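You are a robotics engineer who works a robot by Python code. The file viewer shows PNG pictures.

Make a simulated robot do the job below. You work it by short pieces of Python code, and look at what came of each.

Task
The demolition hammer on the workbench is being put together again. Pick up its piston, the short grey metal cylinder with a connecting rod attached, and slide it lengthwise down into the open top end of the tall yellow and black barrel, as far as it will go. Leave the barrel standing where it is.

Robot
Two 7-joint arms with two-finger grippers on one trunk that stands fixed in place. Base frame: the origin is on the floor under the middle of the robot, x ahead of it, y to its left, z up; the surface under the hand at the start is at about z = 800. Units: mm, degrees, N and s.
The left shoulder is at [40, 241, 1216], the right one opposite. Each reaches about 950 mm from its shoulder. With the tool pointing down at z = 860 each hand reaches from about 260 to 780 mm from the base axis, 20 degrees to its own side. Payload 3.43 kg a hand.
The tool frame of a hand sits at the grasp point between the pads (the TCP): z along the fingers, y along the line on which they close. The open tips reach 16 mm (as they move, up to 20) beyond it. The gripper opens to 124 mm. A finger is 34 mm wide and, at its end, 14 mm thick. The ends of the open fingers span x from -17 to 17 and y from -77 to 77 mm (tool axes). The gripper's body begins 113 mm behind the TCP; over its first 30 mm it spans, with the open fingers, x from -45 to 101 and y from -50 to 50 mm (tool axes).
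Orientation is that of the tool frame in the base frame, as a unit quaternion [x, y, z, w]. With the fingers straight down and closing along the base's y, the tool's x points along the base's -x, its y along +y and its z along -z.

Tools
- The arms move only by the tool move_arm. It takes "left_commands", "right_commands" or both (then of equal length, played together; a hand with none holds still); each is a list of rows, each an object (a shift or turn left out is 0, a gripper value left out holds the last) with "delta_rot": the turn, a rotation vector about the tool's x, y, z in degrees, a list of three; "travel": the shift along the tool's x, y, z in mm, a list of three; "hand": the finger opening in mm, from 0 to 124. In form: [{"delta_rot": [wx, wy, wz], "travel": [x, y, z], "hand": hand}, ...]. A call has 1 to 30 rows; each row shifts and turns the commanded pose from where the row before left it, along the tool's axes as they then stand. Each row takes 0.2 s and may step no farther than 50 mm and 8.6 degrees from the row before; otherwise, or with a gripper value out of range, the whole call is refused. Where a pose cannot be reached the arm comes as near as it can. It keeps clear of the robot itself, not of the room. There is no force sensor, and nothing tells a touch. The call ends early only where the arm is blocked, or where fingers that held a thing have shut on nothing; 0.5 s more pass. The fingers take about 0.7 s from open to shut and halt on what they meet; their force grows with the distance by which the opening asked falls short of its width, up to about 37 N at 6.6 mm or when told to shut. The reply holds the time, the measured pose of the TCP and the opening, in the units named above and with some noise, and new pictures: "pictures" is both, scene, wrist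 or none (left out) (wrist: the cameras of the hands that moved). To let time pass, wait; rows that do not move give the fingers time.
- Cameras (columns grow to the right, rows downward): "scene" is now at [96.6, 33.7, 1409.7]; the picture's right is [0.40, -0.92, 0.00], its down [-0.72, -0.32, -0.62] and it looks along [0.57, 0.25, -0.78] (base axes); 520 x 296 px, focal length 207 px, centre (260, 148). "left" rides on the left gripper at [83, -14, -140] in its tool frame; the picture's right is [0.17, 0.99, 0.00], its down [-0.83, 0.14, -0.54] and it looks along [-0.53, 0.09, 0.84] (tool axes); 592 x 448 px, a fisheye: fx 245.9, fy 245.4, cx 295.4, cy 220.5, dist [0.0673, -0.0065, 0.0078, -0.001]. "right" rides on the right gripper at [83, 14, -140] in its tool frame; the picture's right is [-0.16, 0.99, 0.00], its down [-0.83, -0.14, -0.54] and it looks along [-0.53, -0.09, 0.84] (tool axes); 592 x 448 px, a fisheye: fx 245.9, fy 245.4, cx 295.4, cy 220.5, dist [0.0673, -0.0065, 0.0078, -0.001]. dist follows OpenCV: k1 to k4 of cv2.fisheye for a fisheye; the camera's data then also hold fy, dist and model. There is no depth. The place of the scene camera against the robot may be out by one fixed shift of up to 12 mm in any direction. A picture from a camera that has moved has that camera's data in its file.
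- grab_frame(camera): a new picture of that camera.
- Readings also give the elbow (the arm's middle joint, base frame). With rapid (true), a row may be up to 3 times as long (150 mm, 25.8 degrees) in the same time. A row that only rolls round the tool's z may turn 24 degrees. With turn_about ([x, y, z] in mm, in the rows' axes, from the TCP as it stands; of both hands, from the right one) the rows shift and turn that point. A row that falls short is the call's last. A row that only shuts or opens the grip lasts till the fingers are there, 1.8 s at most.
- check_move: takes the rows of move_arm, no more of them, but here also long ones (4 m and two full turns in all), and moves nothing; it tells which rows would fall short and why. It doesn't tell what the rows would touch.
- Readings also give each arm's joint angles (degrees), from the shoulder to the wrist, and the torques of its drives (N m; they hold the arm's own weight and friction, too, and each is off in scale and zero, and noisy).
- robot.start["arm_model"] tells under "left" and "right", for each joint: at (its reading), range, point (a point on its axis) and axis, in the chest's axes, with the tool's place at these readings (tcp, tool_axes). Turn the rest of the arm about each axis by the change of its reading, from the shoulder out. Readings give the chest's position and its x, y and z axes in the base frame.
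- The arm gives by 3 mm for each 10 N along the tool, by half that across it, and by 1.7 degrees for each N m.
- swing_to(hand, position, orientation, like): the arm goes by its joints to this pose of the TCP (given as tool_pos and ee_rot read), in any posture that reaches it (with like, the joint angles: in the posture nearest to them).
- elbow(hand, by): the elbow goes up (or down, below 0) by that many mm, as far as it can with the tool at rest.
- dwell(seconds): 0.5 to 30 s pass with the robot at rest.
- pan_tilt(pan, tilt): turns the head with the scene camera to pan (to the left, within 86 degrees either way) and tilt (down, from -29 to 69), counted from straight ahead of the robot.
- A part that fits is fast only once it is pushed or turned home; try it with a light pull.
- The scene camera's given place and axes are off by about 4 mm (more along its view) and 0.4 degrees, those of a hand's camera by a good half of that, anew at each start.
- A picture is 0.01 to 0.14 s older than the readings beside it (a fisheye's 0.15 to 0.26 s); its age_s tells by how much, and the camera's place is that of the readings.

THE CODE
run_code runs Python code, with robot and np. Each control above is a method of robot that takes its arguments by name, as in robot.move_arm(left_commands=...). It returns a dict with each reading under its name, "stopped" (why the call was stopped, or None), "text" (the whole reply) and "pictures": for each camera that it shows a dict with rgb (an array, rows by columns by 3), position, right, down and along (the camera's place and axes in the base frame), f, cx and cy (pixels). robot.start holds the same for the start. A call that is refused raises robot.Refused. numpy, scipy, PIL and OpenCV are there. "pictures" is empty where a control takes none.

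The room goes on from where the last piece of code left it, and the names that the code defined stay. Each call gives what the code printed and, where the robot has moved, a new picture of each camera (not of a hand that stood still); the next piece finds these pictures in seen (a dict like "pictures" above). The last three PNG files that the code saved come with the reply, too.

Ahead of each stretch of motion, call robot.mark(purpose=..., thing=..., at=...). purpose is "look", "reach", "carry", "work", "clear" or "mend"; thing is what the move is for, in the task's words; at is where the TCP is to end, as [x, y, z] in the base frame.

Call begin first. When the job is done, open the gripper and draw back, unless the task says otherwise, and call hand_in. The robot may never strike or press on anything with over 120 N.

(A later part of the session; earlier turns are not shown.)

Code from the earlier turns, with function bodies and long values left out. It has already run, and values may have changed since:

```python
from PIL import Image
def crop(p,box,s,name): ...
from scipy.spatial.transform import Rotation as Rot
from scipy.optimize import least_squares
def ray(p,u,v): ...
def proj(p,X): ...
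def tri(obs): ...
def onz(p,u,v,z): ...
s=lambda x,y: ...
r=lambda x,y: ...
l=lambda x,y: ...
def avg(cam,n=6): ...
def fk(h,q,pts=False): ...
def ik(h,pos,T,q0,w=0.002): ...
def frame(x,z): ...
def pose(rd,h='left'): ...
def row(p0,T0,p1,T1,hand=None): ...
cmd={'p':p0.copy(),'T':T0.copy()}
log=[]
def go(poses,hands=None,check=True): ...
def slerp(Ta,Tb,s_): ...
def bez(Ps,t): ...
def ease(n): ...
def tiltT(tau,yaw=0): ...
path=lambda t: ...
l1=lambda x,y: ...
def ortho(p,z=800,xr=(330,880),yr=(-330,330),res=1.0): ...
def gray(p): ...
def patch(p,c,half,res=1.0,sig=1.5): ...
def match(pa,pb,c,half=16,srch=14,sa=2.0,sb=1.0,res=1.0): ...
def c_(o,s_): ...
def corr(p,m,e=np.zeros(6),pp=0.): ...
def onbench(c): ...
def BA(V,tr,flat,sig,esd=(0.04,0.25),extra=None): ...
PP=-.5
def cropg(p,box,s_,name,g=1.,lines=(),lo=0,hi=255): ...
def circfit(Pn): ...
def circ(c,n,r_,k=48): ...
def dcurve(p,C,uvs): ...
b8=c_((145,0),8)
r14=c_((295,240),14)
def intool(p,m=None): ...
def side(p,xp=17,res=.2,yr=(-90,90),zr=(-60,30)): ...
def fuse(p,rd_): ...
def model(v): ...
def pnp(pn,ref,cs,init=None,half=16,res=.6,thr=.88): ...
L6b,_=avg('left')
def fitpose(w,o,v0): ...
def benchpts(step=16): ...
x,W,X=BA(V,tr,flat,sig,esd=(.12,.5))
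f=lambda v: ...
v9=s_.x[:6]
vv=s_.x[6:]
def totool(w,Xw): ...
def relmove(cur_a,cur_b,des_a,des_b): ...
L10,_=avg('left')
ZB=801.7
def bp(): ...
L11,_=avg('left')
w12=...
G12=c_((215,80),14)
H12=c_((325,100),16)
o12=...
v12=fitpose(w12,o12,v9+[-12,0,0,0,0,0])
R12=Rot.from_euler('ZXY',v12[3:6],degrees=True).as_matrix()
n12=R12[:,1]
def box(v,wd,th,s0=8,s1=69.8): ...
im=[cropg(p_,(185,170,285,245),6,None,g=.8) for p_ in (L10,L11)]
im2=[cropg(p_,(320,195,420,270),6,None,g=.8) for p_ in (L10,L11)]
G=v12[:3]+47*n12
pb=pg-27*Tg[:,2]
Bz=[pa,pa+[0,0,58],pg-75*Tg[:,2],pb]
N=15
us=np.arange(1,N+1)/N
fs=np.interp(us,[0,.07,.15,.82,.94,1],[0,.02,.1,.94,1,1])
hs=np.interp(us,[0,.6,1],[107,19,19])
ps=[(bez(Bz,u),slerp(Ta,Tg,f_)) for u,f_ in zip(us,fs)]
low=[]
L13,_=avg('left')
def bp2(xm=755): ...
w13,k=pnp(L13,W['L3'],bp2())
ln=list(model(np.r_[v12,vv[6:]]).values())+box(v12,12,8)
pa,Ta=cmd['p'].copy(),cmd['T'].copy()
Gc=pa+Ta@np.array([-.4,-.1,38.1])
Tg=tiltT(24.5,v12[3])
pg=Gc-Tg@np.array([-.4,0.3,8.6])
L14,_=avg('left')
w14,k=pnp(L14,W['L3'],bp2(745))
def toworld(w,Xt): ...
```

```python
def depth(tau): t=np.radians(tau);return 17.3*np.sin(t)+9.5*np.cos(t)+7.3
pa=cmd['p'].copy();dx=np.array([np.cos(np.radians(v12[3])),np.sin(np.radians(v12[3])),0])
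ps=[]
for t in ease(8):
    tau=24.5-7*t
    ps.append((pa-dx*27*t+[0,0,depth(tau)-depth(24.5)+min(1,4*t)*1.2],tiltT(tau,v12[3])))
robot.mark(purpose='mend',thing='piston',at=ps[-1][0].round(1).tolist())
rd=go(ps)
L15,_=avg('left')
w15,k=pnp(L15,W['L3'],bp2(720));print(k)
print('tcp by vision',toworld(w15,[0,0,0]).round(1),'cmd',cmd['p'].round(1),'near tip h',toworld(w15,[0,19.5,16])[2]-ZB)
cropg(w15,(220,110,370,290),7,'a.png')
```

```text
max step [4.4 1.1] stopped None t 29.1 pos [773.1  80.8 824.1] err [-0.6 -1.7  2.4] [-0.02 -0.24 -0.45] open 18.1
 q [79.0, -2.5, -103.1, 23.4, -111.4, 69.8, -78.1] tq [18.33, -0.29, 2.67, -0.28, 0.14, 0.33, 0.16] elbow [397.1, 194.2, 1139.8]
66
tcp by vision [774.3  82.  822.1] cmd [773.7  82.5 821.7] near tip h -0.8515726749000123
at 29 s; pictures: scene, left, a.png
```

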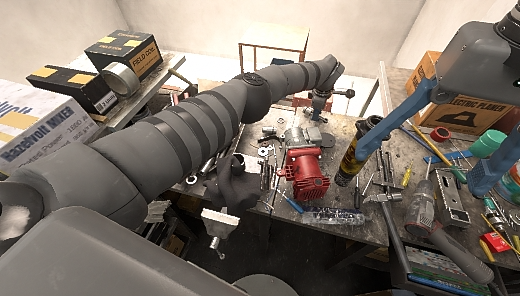

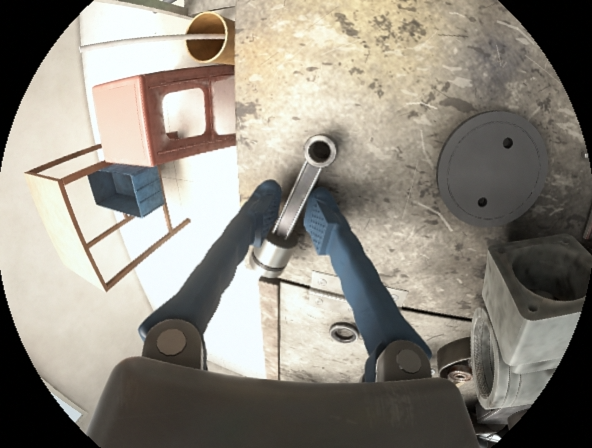

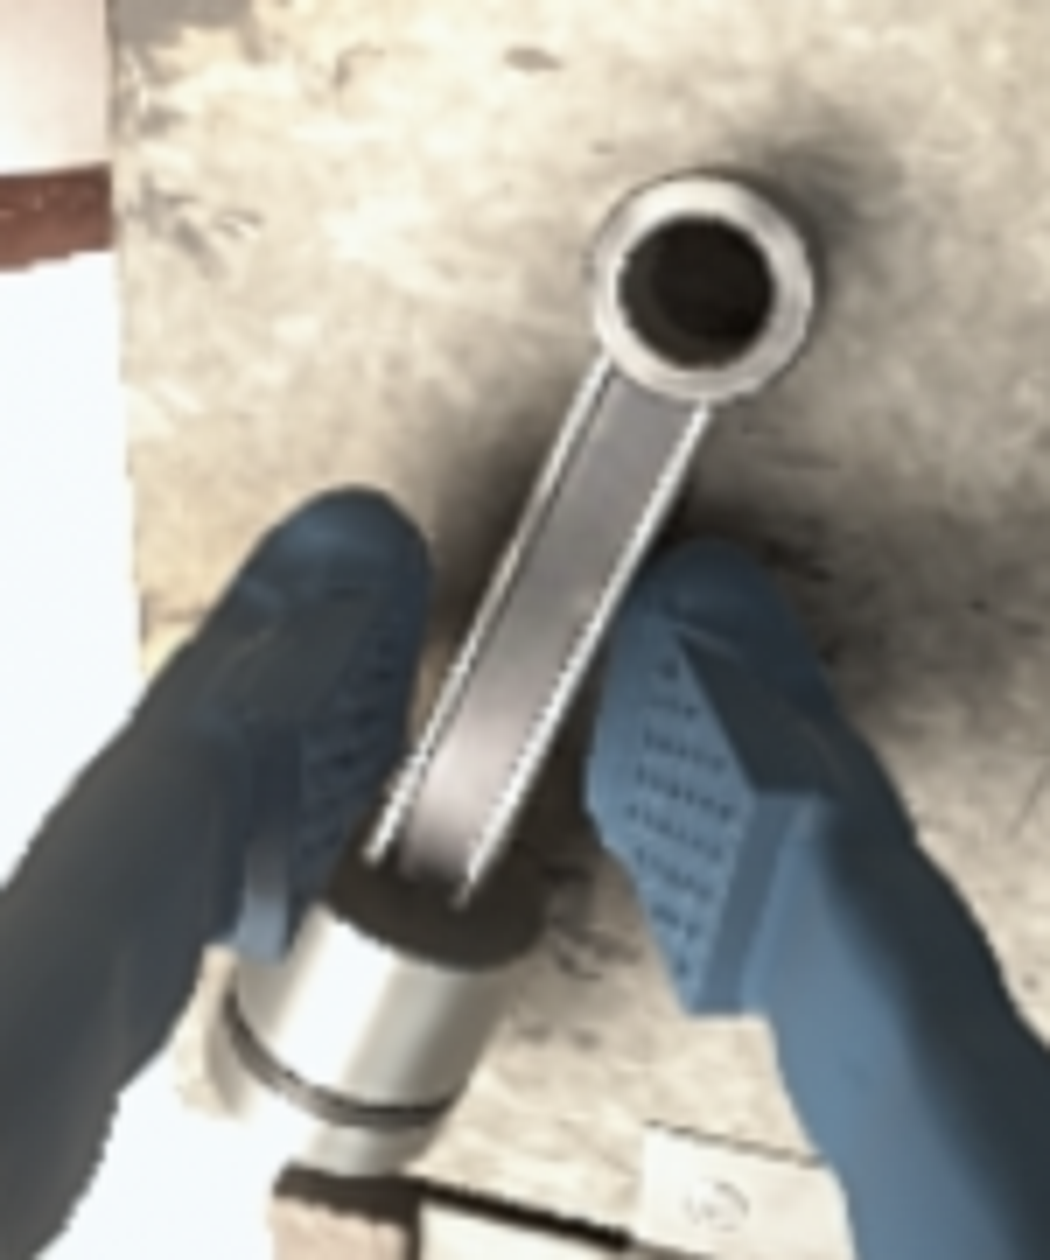

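```python
Z=c_((220,110),7)
o15=dict(eo=[Z(*p) for p in [(705,175),(775,205),(812,290),(785,370),(700,405),(620,365),(592,285),(622,210)]],
 ei=[Z(*p) for p in [(700,215),(755,238),(775,290),(750,345),(695,368),(640,345),(617,290),(640,238)]],
 back=[Z(*p) for p in [(325,900),(365,935),(420,962),(480,968),(530,945)]],front=[Z(*p) for p in [(220,1080),(255,1125),(320,1168),(375,1175),(425,1145)]])
v15=fitpose(w15,o15,np.array([768,40,809,-14,5,-18.]))
n15=Rot.from_euler('ZXY',v15[3:6],degrees=True).as_matrix()[:,1]
for s__ in (0,30,47,64,70,101): print(s__,(v15[:3]+s__*n15).round(1),totool(w15,v15[:3]+s__*n15).round(1))
def jac(q):
    p,T=fk('left',q);J=[]
    for i in range(7):
        d=np.zeros(7);d[i]=.01;p2,T2=fk('left',q+d);J.append((p2-p)/np.radians(.01)/1000)
    return np.array(J)
qn=np.array(log[-1]['left_joint angles'])
for xx,tau in ((730,7),(720,4),(715,3),(710,2),(705,0)):
    T=tiltT(tau,-5);pp=np.array([xx,76,820.])
    print(xx,tau,ik('left',pp,T,qn)[0].round(0),robot.check_move(left_commands=[row(cmd['p'],cmd['T'],pp,T)])['text'][:100])
```

```text
[768.28  39.09 808.61 -11.57   5.86   6.44] res 0.5 sd [0.28 0.24 0.73 0.19 0.42 2.19]
0 [768.3  39.1 808.6] [42.8 10.8 10.6]
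30 [774.3  68.3 811.7] [13.7  3.5  9.8]
47 [777.7  84.9 813.4] [-2.8 -0.6  9.3]
64 [781.  101.5 815.1] [-19.3  -4.7   8.8]
70 [782.2 107.3 815.8] [-25.1  -6.2   8.7]
101 [788.4 137.5 818.9] [-55.1 -13.7   7.8]
730 7 [  80.   -3. -104.   23. -108.   82.  -92.] every row is in reach
720 4 [  79.   -5. -103.   18. -108.   86.  -96.] every row is in reach
715 3 [  80.   -4. -104.   20. -108.   87.  -96.] every row is in reach
710 2 [  80.   -4. -104.   21. -107.   88.  -95.] every row is in reach
705 0 [  78.   -9. -102.   10. -109.   92. -103.] every row is in reach
at 29 s; pictures: scene
```

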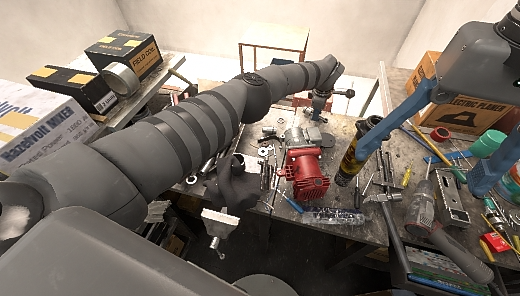

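```python
pa=cmd['p'].copy();ps=[]
for t in ease(11):
    tau=17.5-12*t
    z=800.5+depth(tau)+1.8
    ps.append((np.array([pa[0]+(722-pa[0])*t,pa[1]-3*t,pa[2]+(z-pa[2])*min(1,8*t)]),tiltT(tau,v12[3])))
robot.mark(purpose='mend',thing='piston',at=ps[-1][0].round(1).tolist())
rd=go(ps)
L16,_=avg('left')
cs16=[c for c in bp() if c[1]<15 or (c[0]>760 and c[1]<50)]
w16,k=pnp(L16,W['L3'],cs16);print(k)
print('tcp by vision',toworld(w16,[0,0,0]).round(1),'cmd',cmd['p'].round(1),'near tip h',toworld(w16,[0,17.5,16.8])[2]-ZB)
cropg(w16,(220,110,370,300),7,'a.png')
```

```text
max step [6.2 1.4] stopped None t 31.7 pos [722.2  78.2 819.6] err [ 0.2 -1.3 -1.1] [ 0.01 -0.26 -0.21] open 19.3
 q [80.2, -1.4, -104.4, 26.5, -108.5, 83.0, -83.5] tq [21.4, -0.97, 4.03, -1.49, -0.05, -0.02, 0.05] elbow [399.5, 204.1, 1144.9]
43
tcp by vision [723.4  78.5 819.1] cmd [722.   79.5 820.7] near tip h -1.2242086470458844
at 32 s; pictures: scene, left, a.png
```

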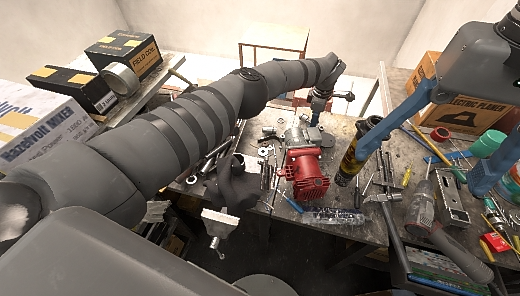

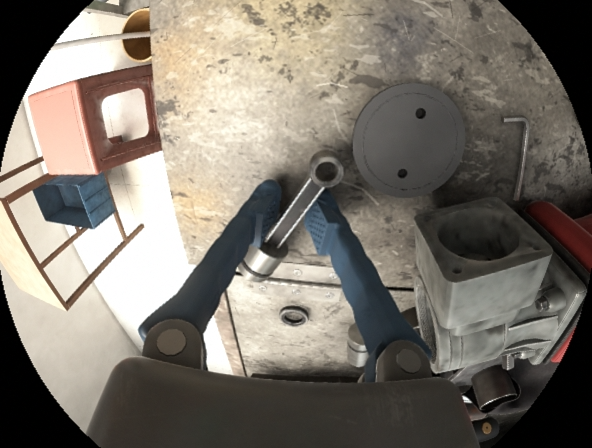

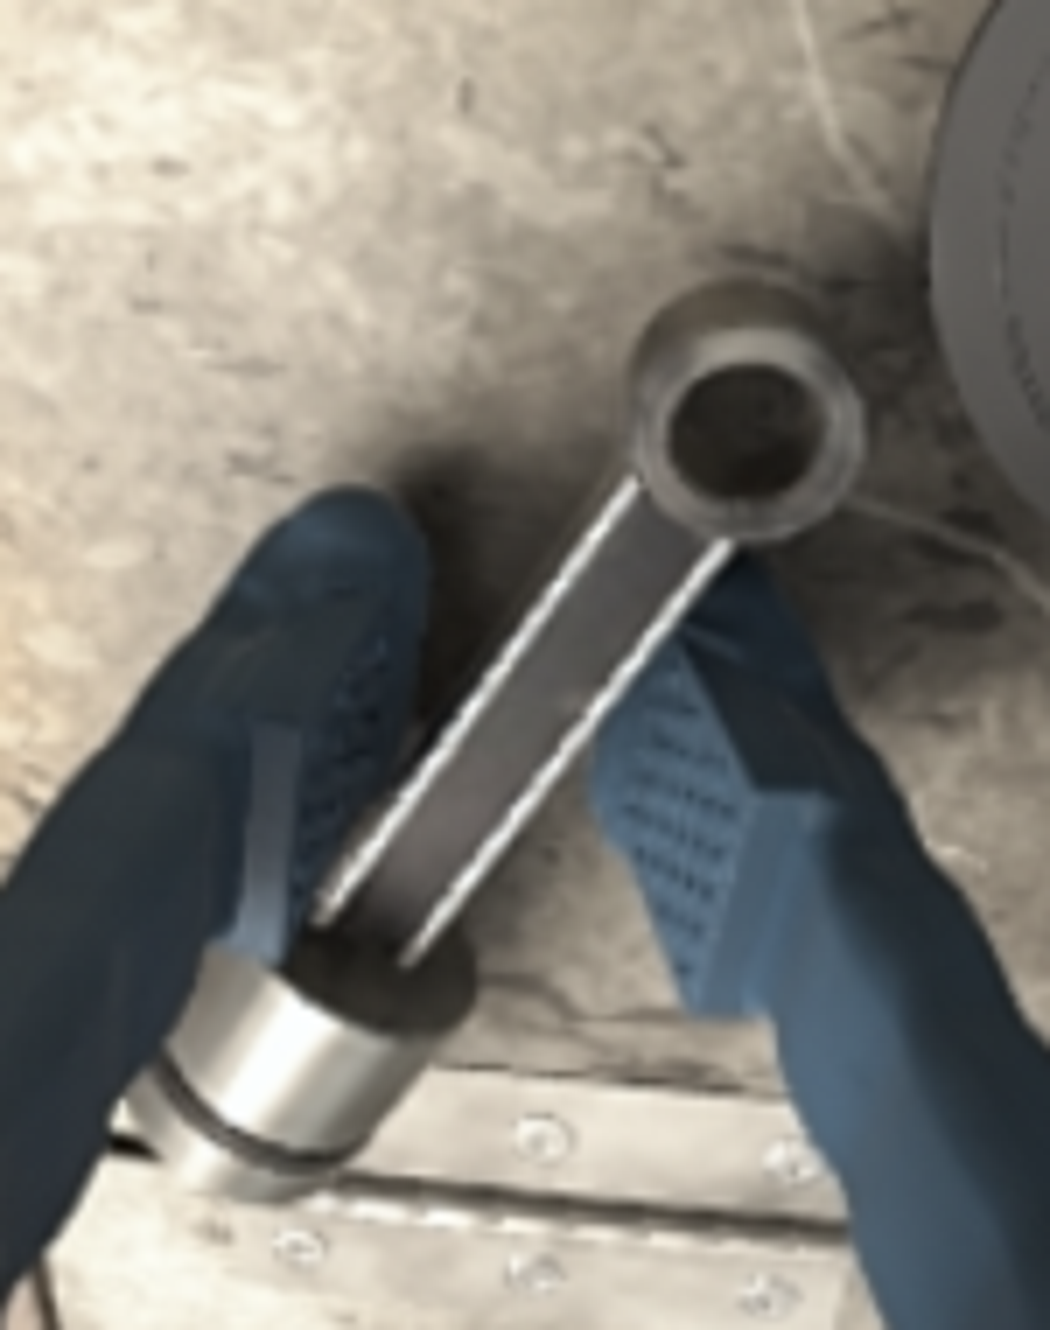

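```python
o16=dict(eo=[Z(*p) for p in [(760,325),(835,355),(866,425),(840,500),(745,542),(665,512),(636,440),(668,360)]],
 ei=[Z(*p) for p in [(755,362),(808,382),(826,425),(805,475),(742,501),(688,480),(666,435),(690,385)]],
 el=[Z(*p) for p in [(628,385),(660,310),(740,275),(810,297)]],
 back=[Z(*p) for p in [(285,975),(320,1010),(370,1035),(420,1038),(462,1020),(477,985),(462,940)]],front=[Z(*p) for p in [(128,1105),(160,1150),(210,1190),(270,1203),(320,1180)]])
v16=fitpose(w16,o16,np.array([708,45,816,-20,0,0.]))
n16=Rot.from_euler('ZXY',v16[3:6],degrees=True).as_matrix()[:,1]
for s__ in (0,30,42,47,64,70,101): print(s__,(v16[:3]+s__*n16).round(1),totool(w16,v16[:3]+s__*n16).round(1))
ln=list(model(np.r_[v16,vv[6:]]).values())+box(v16,12,8)
cropg(w16,(230,135,360,290),8,'a.png',lines=ln,g=.8)
Image.fromarray(np.vstack([side(intool(L6b),12.5,.1,(-50,50),(-40,30)),side(intool(L13),12.5,.1,(-50,50),(-40,30))])).save('b.png')
```

```text
[710.28  43.62 815.34 -21.04   0.43  -6.81] res 0.45 sd [0.08 0.2  0.52 0.1  0.28 0.79]
0 [710.3  43.6 815.3] [34.6 14.3  2.3]
30 [721.   71.6 815.6] [6.8 2.9 3.3]
42 [725.4  82.8 815.7] [-4.3 -1.7  3.6]
47 [727.2  87.5 815.7] [-8.9 -3.6  3.8]
64 [733.3 103.4 815.8] [-24.6 -10.1   4.3]
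70 [735.4 109.  815.9] [-30.1 -12.3   4.5]
101 [746.5 137.9 816.1] [-58.8 -24.2   5.5]
at 32 s; pictures: a.png, b.png
```

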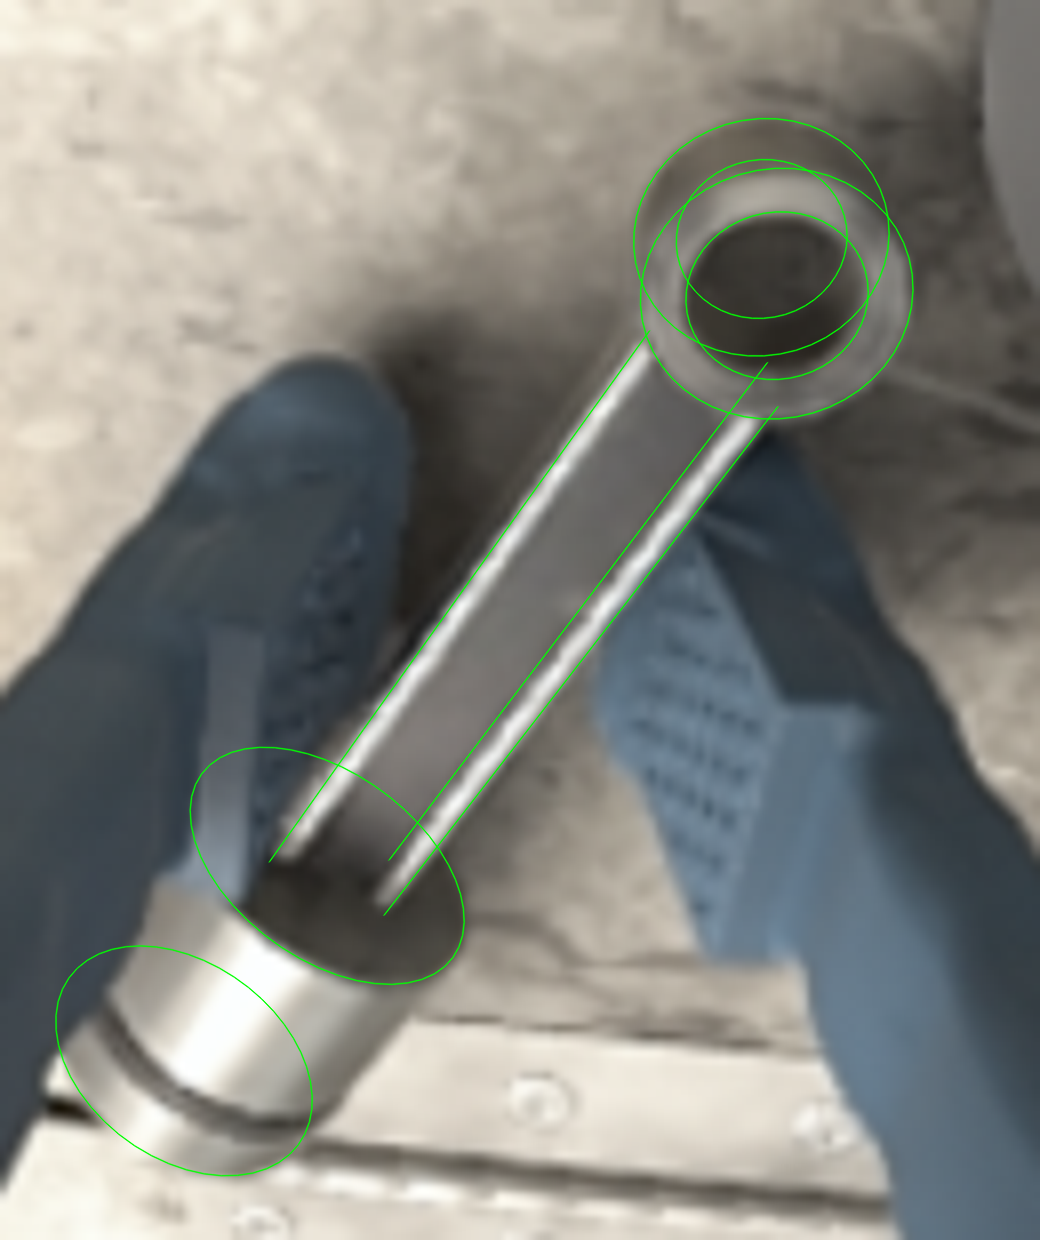

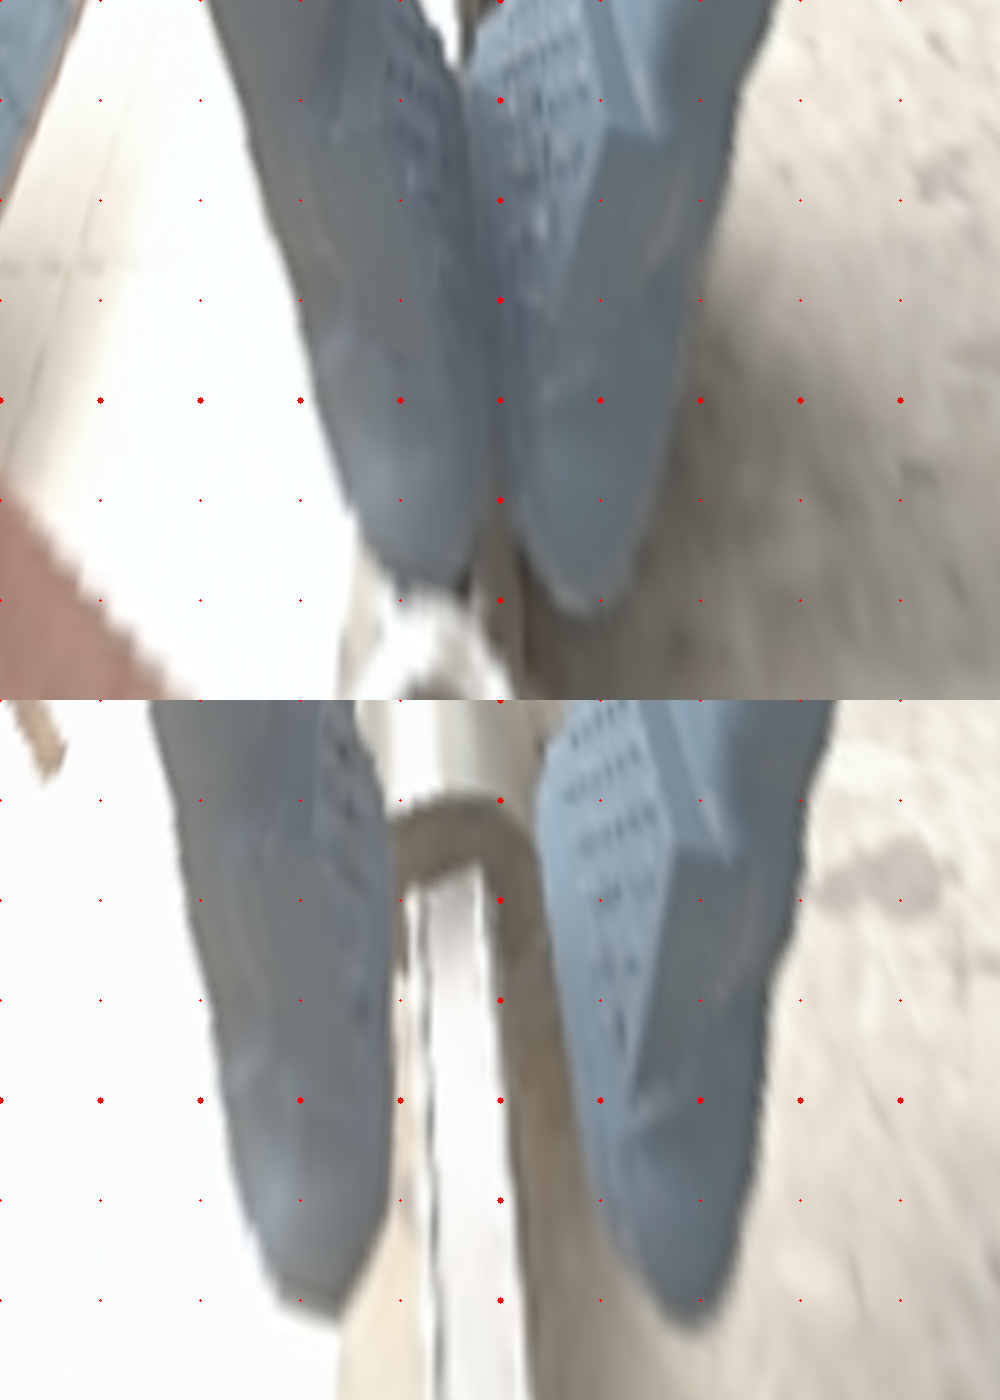

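```python
pa,Ta=cmd['p'].copy(),cmd['T'].copy()
Gc=pa+Ta@totool(w16,v16[:3]+42*n16)
Tg=tiltT(6,v16[3]+.2);pg=Gc-Tg@np.array([0,-.4,3.7])
print(pg-pa)
robot.mark(purpose='reach',thing='piston',at=pg.round(1).tolist())
rd=go([(pa+(pg-pa)*t,slerp(Ta,Tg,t)) for t in (.25,.6,.88,1,1,1)],[19,19,19,19,13,0])
L17,_=avg('left')
cropg(intool(L17),(220,110,370,300),7,'a.png',g=.8)
```

```text
[1.16220237 4.58811049 0.17371908]
max step [1.7 7.9] stopped None t 33.9 pos [723.5  82.5 820.2] err [ 0.3 -1.6 -0.7] [0.05 0.14 0.13] open 11.2
 q [80.4, 0.7, -104.0, 28.5, -106.3, 81.7, -106.0] tq [21.37, 1.04, 4.14, -1.42, -0.3, 0.08, 0.15] elbow [400.5, 214.6, 1146.3]
at 34 s; pictures: scene, left, a.png
```

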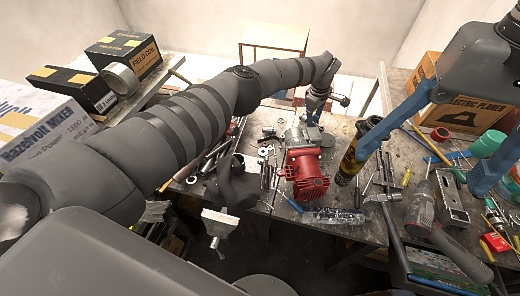

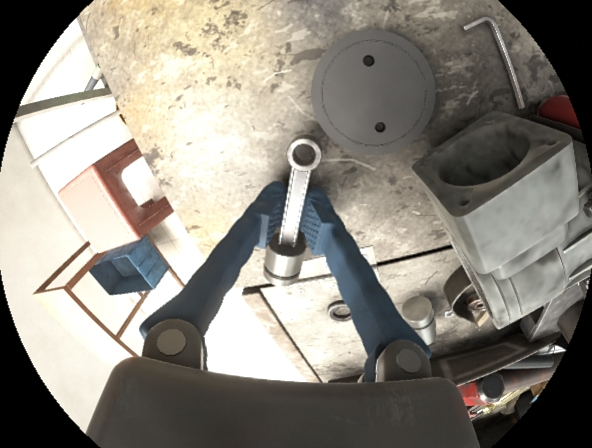

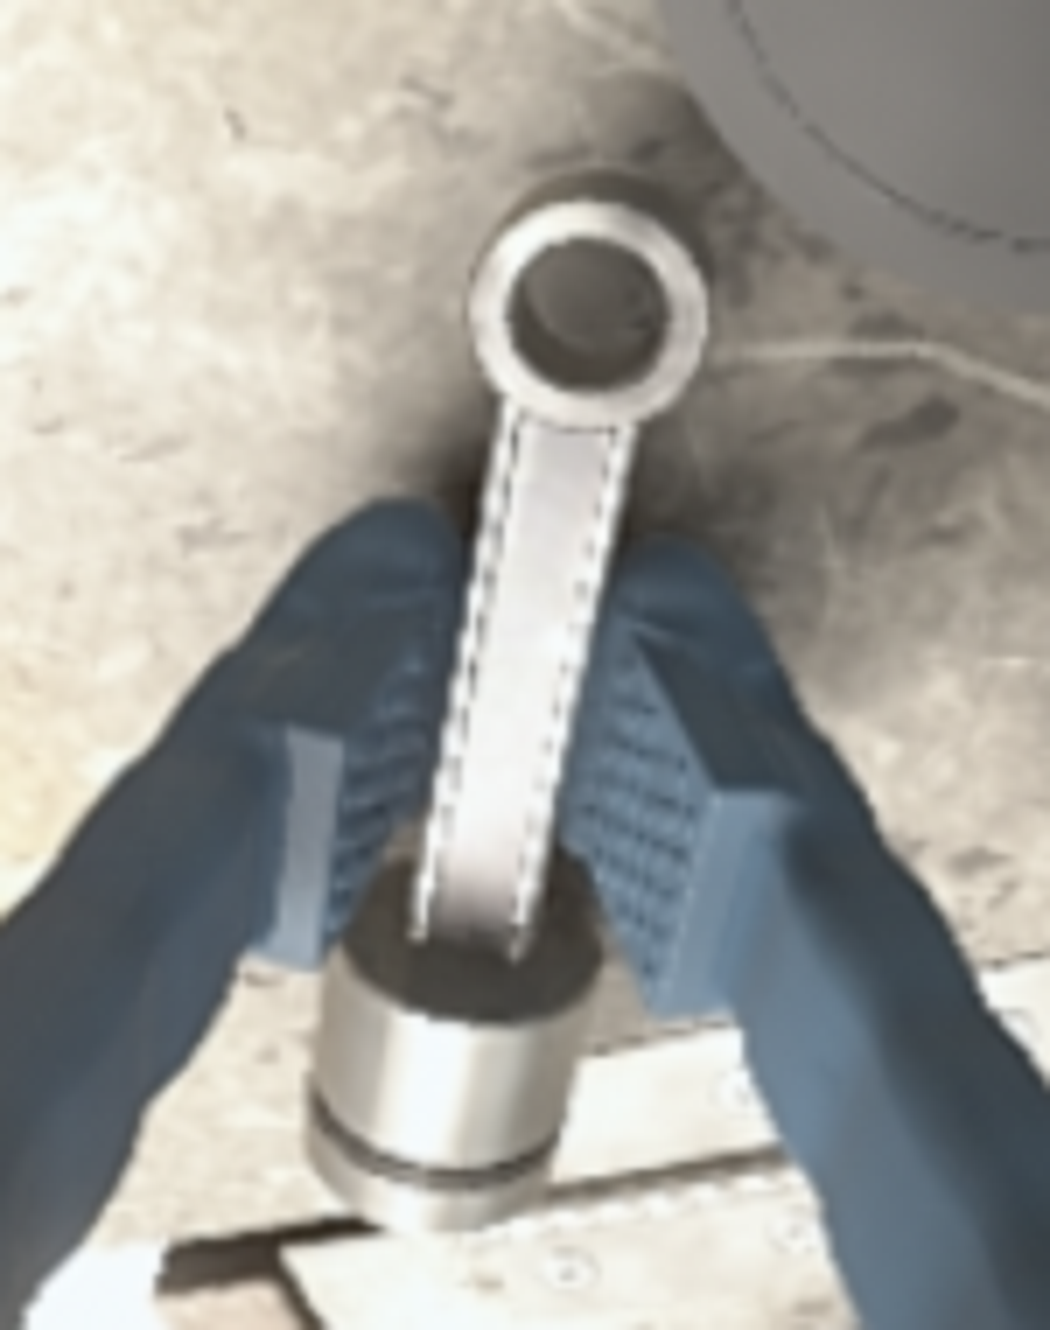

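```python
pa=cmd['p'].copy()
robot.mark(purpose='carry',thing='piston',at=[519,-73,1150])
rd=go([(pa+np.array([-2,0,16])*t,Tg) for t in (.12,.45,.8,1)])
L18,_=avg('left')
Image.fromarray(np.hstack([cropg(p_,(250,125,335,295),7,None,g=.8) for p_ in (L17,L18)])).save('a.png')
```

```text
max step [5.6 0. ] stopped None t 35.2 pos [721.1  85.2 836.7] err [-0.1  1.1 -0.2] [0.06 0.14 0.03] open 11.2
 q [82.3, 3.1, -104.3, 33.6, -106.6, 82.5, -103.8] tq [22.88, 0.5, 5.63, -1.02, -0.06, -0.04, 0.04] elbow [400.2, 230.7, 1159.1]
at 35 s; pictures: scene, left, a.png
```

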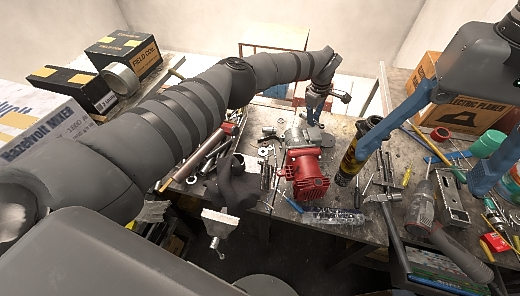

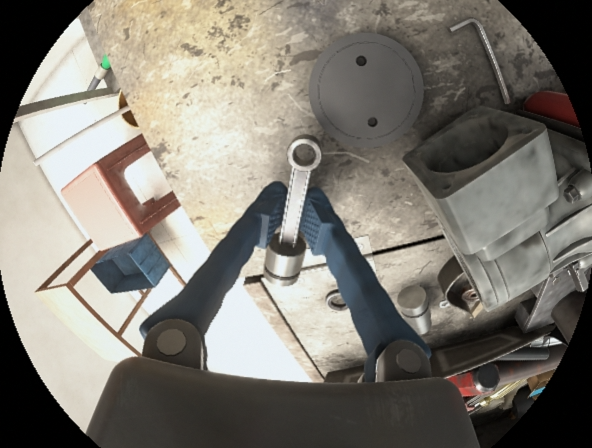

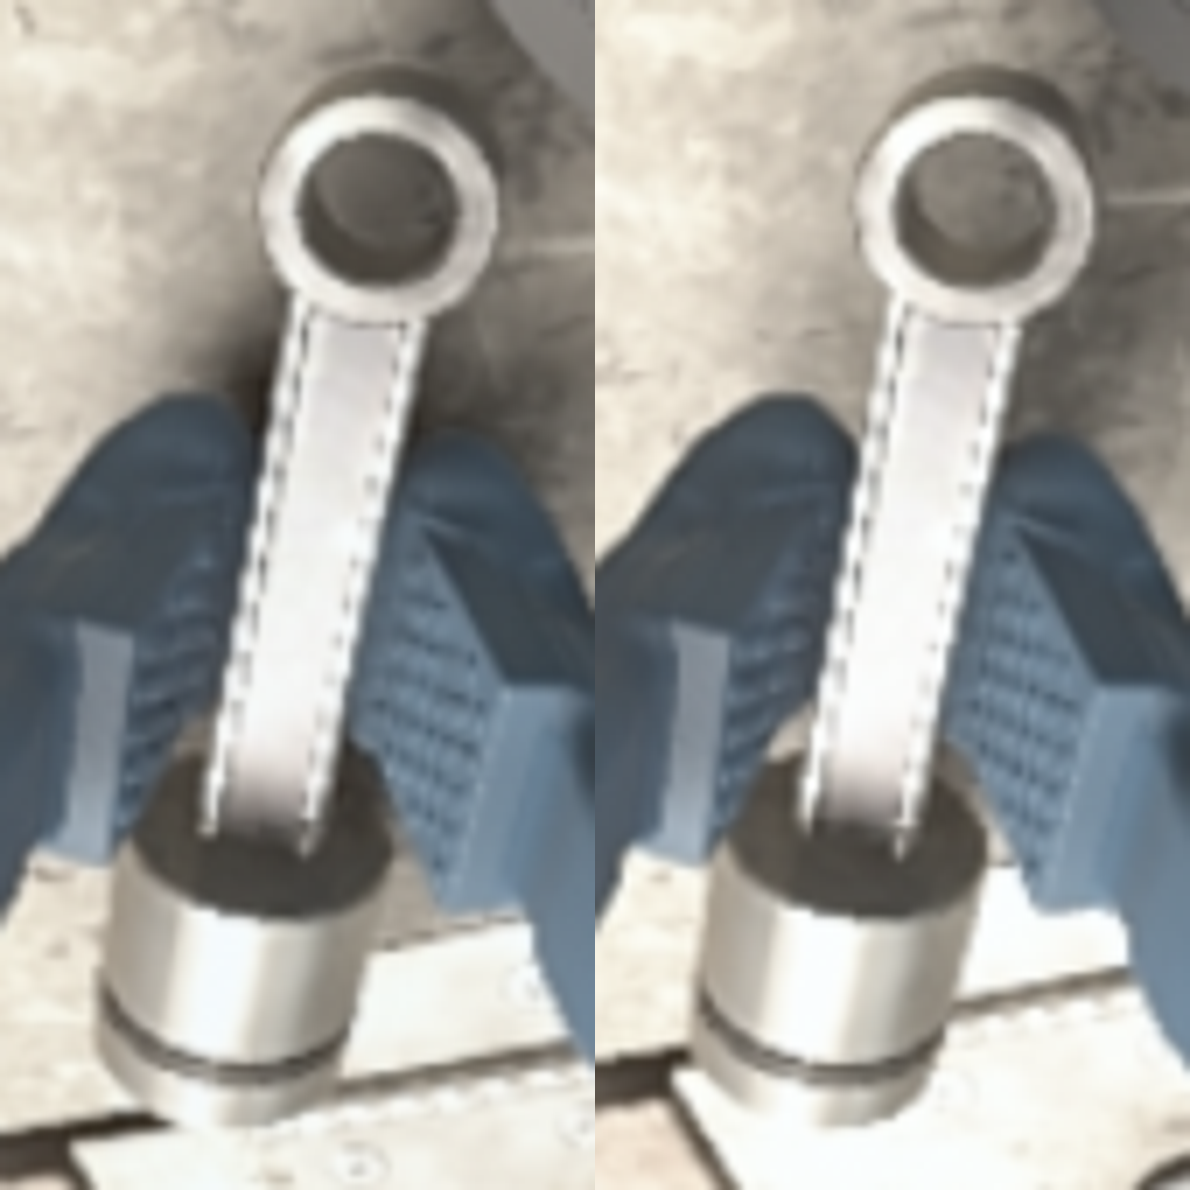

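```python
mouthL1=[b8(*p) for p in [(260,152),(190,185),(145,260),(135,330),(165,405),(240,443),(310,410),(358,330),(358,250),(320,178)]]
mouthR=[r14(*p) for p in [(325,645),(370,578),(480,548),(580,575),(625,640),(580,708),(480,735),(375,712)]]
s_=least_squares(lambda v:np.r_[dcurve(W['L1'],circ(v[:3],[0,0,1],v[3]),mouthL1),dcurve(W['R'],circ(v[:3],[0,0,1],v[3]),mouthR)],[519,-73,1073,15.5]);print('mouth',s_.x.round(2),s_.fun.std())
BT=s_.x[:3]
print('base',circfit([onz(W['L1'],*b8(*p),ZB+1) for p in [(1060,262),(1095,295),(1112,350),(1100,405),(1060,445)]]+[onz(W['R'],*r(*p)[1:],ZB+1) for p in [(380,425),(398,402),(428,394),(458,403),(474,425)]]))
Y=c_((250-85,125),7)
o18=dict(eo=[Y(*p) for p in [(975,96),(1055,128),(1093,210),(1062,285),(975,322),(890,290),(855,205),(888,130)]],
 ei=[Y(*p) for p in [(975,131),(1030,152),(1055,210),(1032,265),(972,287),(915,265),(893,208),(917,153)]],
 el=[Y(*p) for p in [(900,95),(980,65),(1055,95)]],eli=[Y(*p) for p in [(912,200),(935,240),(985,257),(1035,240)]],
 back=[Y(*p) for p in [(770,755),(735,795),(727,840),(760,890),(820,912),(890,916),(950,895),(987,835),(975,780)]],
 front=[Y(*p) for p in [(690,1020),(715,1075),(760,1112),(820,1130),(885,1115),(925,1075)]])
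vh=fitpose(intool(L18),o18,np.array([42,0,3.5,90,0,180.]))
nh=Rot.from_euler('ZXY',vh[3:6],degrees=True).as_matrix()[:,1];tip=vh[:3]+101*nh;print('tip',tip,nh)
def insT(az):
    a=np.radians(az);T=frame([0,0,1],[np.cos(a),np.sin(a),0])
    d=T@nh;cr=np.cross(d,[0,0,-1.]);return Rot.from_rotvec(cr).as_matrix()@T
pa,Ta=cmd['p'].copy(),cmd['T'].copy()
for az in (-80,-90,-100):
    Ti=insT(az);ph=BT+[0,0,16]-Ti@tip
    Bz=[pa,pa+[-15,0,200],ph+[60,70,50],ph]
    ps=[(bez(Bz,t),slerp(Ta,Ti,min(1,t/.92))) for t in ease(22)]
    q=np.array(log[-1]['left_joint angles'])
    for i,(p_,T_) in enumerate(ps):
        q,e=ik('left',p_,T_,q)
        if i%7==0: print(az,i,(p_+T_@tip).round(0),q.round(0),round(e,1),fk('left',q,True)[2][3].round(0))
    rows=[row(*a,*b) for a,b in zip([(pa,Ta)]+ps,ps)]
    print(robot.check_move(left_commands=rows+[row(ph,Ti,ph-[0,0,60],Ti)])['text'])
```

```text
mouth [ 517.56  -70.61 1075.03   15.51] 0.4204670421016807
base (array([517.69, -72.35,  24.24]), np.float64(0.59))
[ 41.18  -0.19   5.38  90.16  -0.47 186.33] res 0.7 sd [0.16 0.07 0.48 0.08 0.25 0.67]
tip [-59.81413629  -0.46885682   4.54715859] [-0.99996225 -0.00271552 -0.00825428]
-80 0 [742. 140. 842.] [  83.    5. -103.   36. -106.   83. -103.] 0.0 [ 403.  242. 1166.]
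-80 7 [691. 109. 978.] [ 88.  26. -86.  64. -92.  83. -92.] 0.0 [ 381.  375. 1206.]
-80 14 [ 580.    5. 1090.] [ 71.  40. -62.  97. -73.  54. -64.] 0.0 [ 325.  456. 1132.]
-80 21 [ 518.  -71. 1091.] [ 57.  38. -58. 112. -71.  28. -51.] 0.0 [ 301.  448. 1062.]
every row is in reach
-90 0 [742. 139. 842.] [  83.    5. -103.   36. -106.   83. -104.] 0.0 [ 403.  241. 1166.]
-90 7 [693. 108. 978.] [ 89.  24. -87.  59. -90.  88. -99.] 0.0 [ 387.  359. 1210.]
-90 14 [ 581.    4. 1090.] [ 73.  37. -63.  88. -67.  65. -77.] 0.0 [ 340.  437. 1138.]
-90 21 [ 518.  -71. 1091.] [ 57.  35. -55. 103. -60.  44. -72.] 0.0 [ 313.  428. 1057.]
every row is in reach
-100 0 [742. 139. 842.] [  83.    4. -103.   35. -106.   83. -104.] 0.0 [ 403.  239. 1165.]
-100 7 [695. 108. 978.] [  90.   21.  -88.   52.  -89.   93. -107.] 0.0 [ 393.  341. 1214.]
-100 14 [ 583.    4. 1090.] [ 76.  32. -65.  79. -65.  78. -89.] 0.0 [ 357.  414. 1149.]
-100 21 [ 518.  -71. 1091.] [ 60.  31. -57.  92. -55.  60. -85.] 0.0 [ 333.  406. 1068.]
every row is in reach
at 35 s; pictures: scene
```

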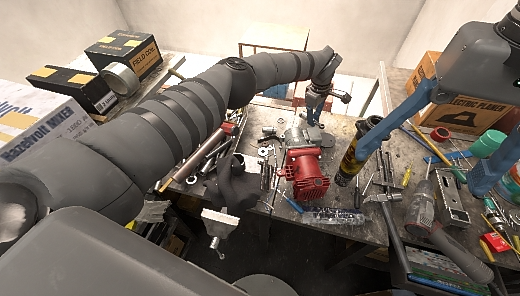

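```python
Ti=insT(-90);ph=BT+[0,0,16]-Ti@tip
Bz=[pa,pa+[-15,0,200],ph+[55,65,65],ph]
ps=[(bez(Bz,t),slerp(Ta,Ti,min(1,t/.92))) for t in ease(22)]
robot.mark(purpose='carry',thing='piston',at=ph.round(1).tolist())
rd=go(ps)
L19,_=avg('left',10);R19,_=avg('right',10);S19,_=avg('scene')
w19=corr(fuse(L19,rd),x[:6],pp=PP)
def same(Wv,p): q=dict(Wv);q['rgb']=p['rgb'];q['rgbf']=p['rgbf'];q.pop('g',None);return q
cropg(w19,(230,125,340,335),6,'a.png',g=.7)
cropg(same(W['R'],R19),(280,245,400,385),8,'b.png',g=.8)
cropg(same(W['S'],S19),(340,60,430,150),11,'c.png',g=.8)
```

```text
max step [31.3  6. ] stopped None t 40.2 pos [ 518.1  -66.4 1149.9] err [ 0.8 -0.8 -0.9] [-0.16  0.13  0.06] open 11.2
 q [56.1, 34.4, -54.9, 102.7, -60.3, 44.3, -71.4] tq [16.14, 3.88, 10.53, 3.64, 0.48, -0.34, 0.13] elbow [315.6, 427.9, 1053.8]
at 40 s; pictures: scene, left, a.png, b.png, c.png
```

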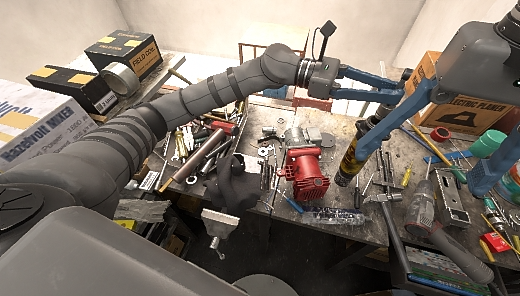

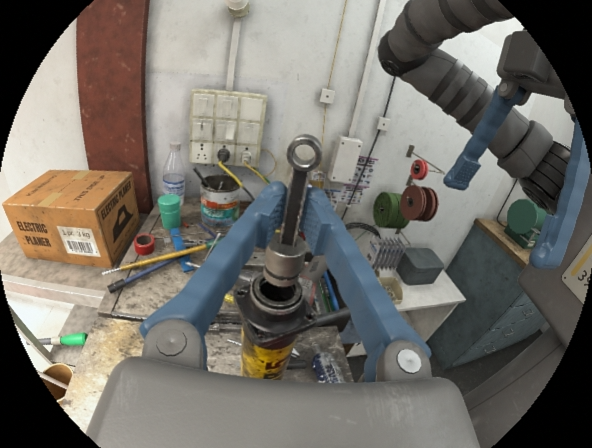

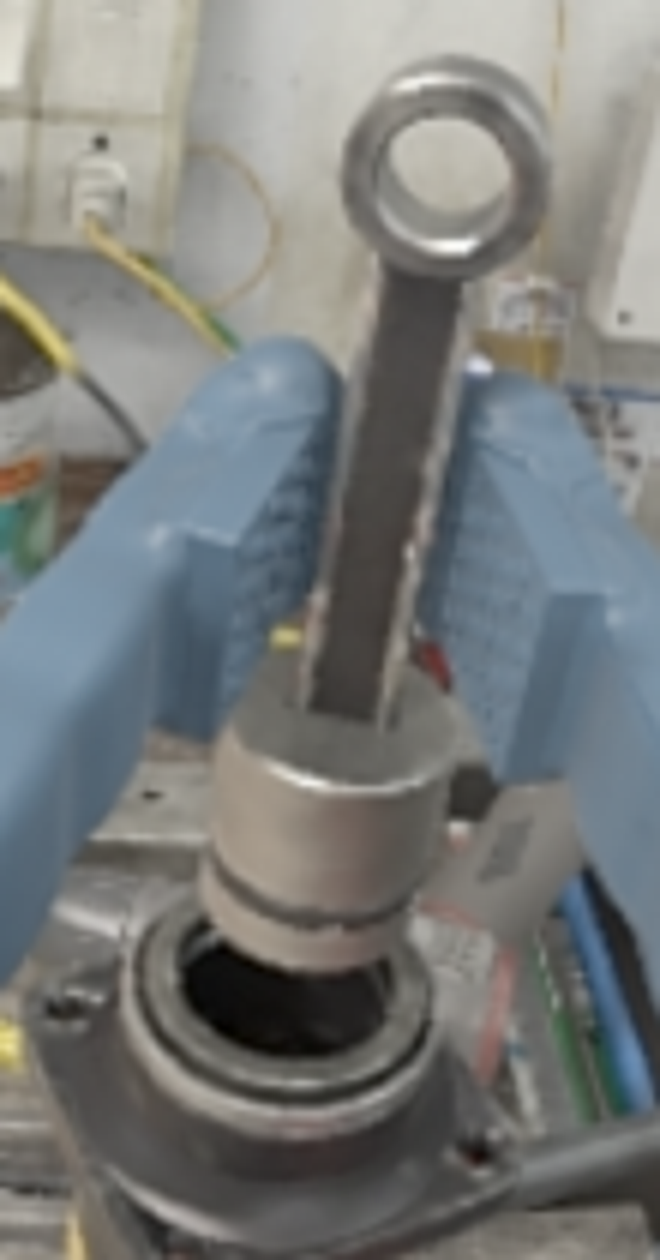

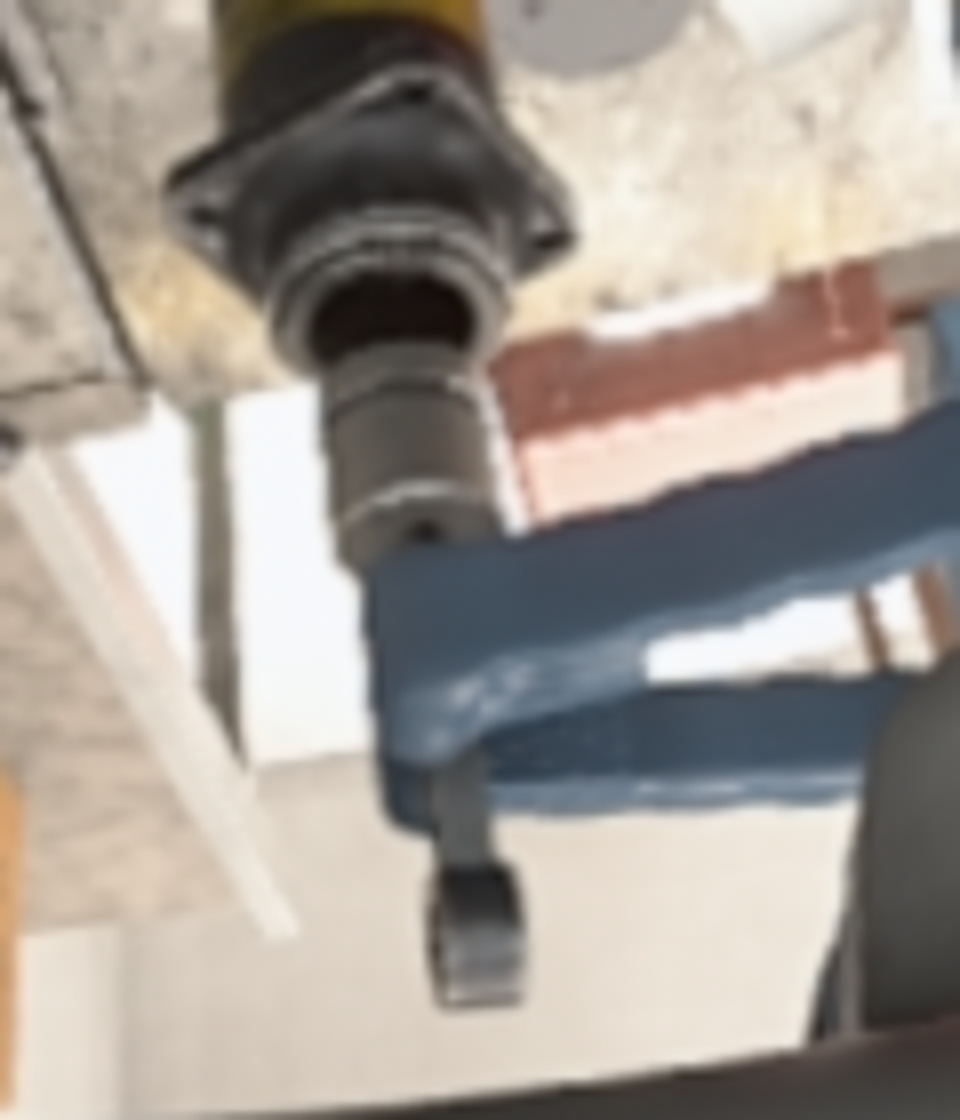

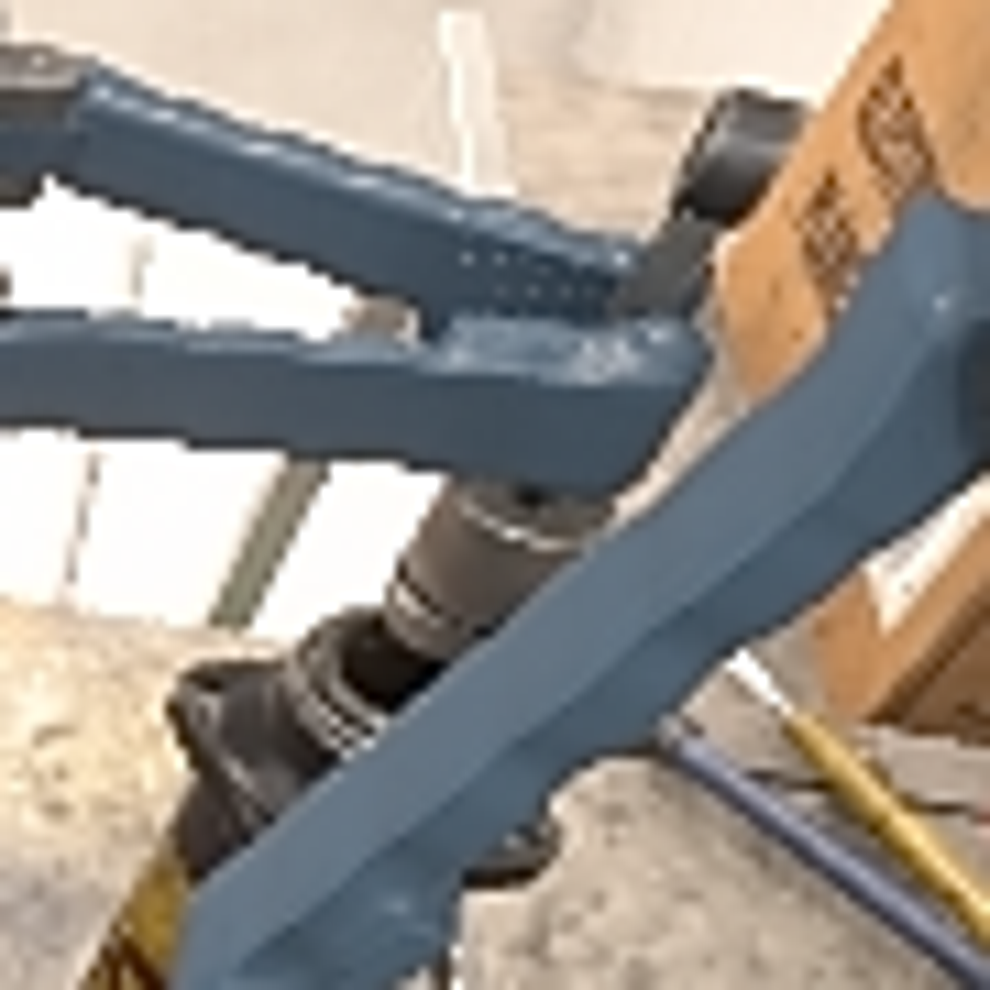

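```python
wR=same(W['R'],R19);wS=same(W['S'],S19)
def pist(w,vh): return [np.array([toworld(w,p_) for p_ in c[::2]]) for c in model(np.r_[vh,vv[6:]]).values()]
lnp=pist(w19,vh)+[circ(BT,[0,0,1],15.5)]
print(toworld(w19,tip))
Image.fromarray(np.hstack([cropg(w19,(245,230,312,320),11,None,g=.8,lines=l_,hi=200) for l_ in ([],lnp)])).save('a.png')
Image.fromarray(np.hstack([cropg(wR,(305,265,355,378),11,None,g=.8,lines=l_) for l_ in ([],lnp)])).save('b.png')
Image.fromarray(np.hstack([cropg(w19,(280,128,328,180),14,None,g=.8,lines=l_,hi=220) for l_ in ([],lnp)])).save('c.png')
```

```text
[ 517.6832118   -71.53377004 1089.63815889]
at 40 s; pictures: a.png, b.png, c.png
```

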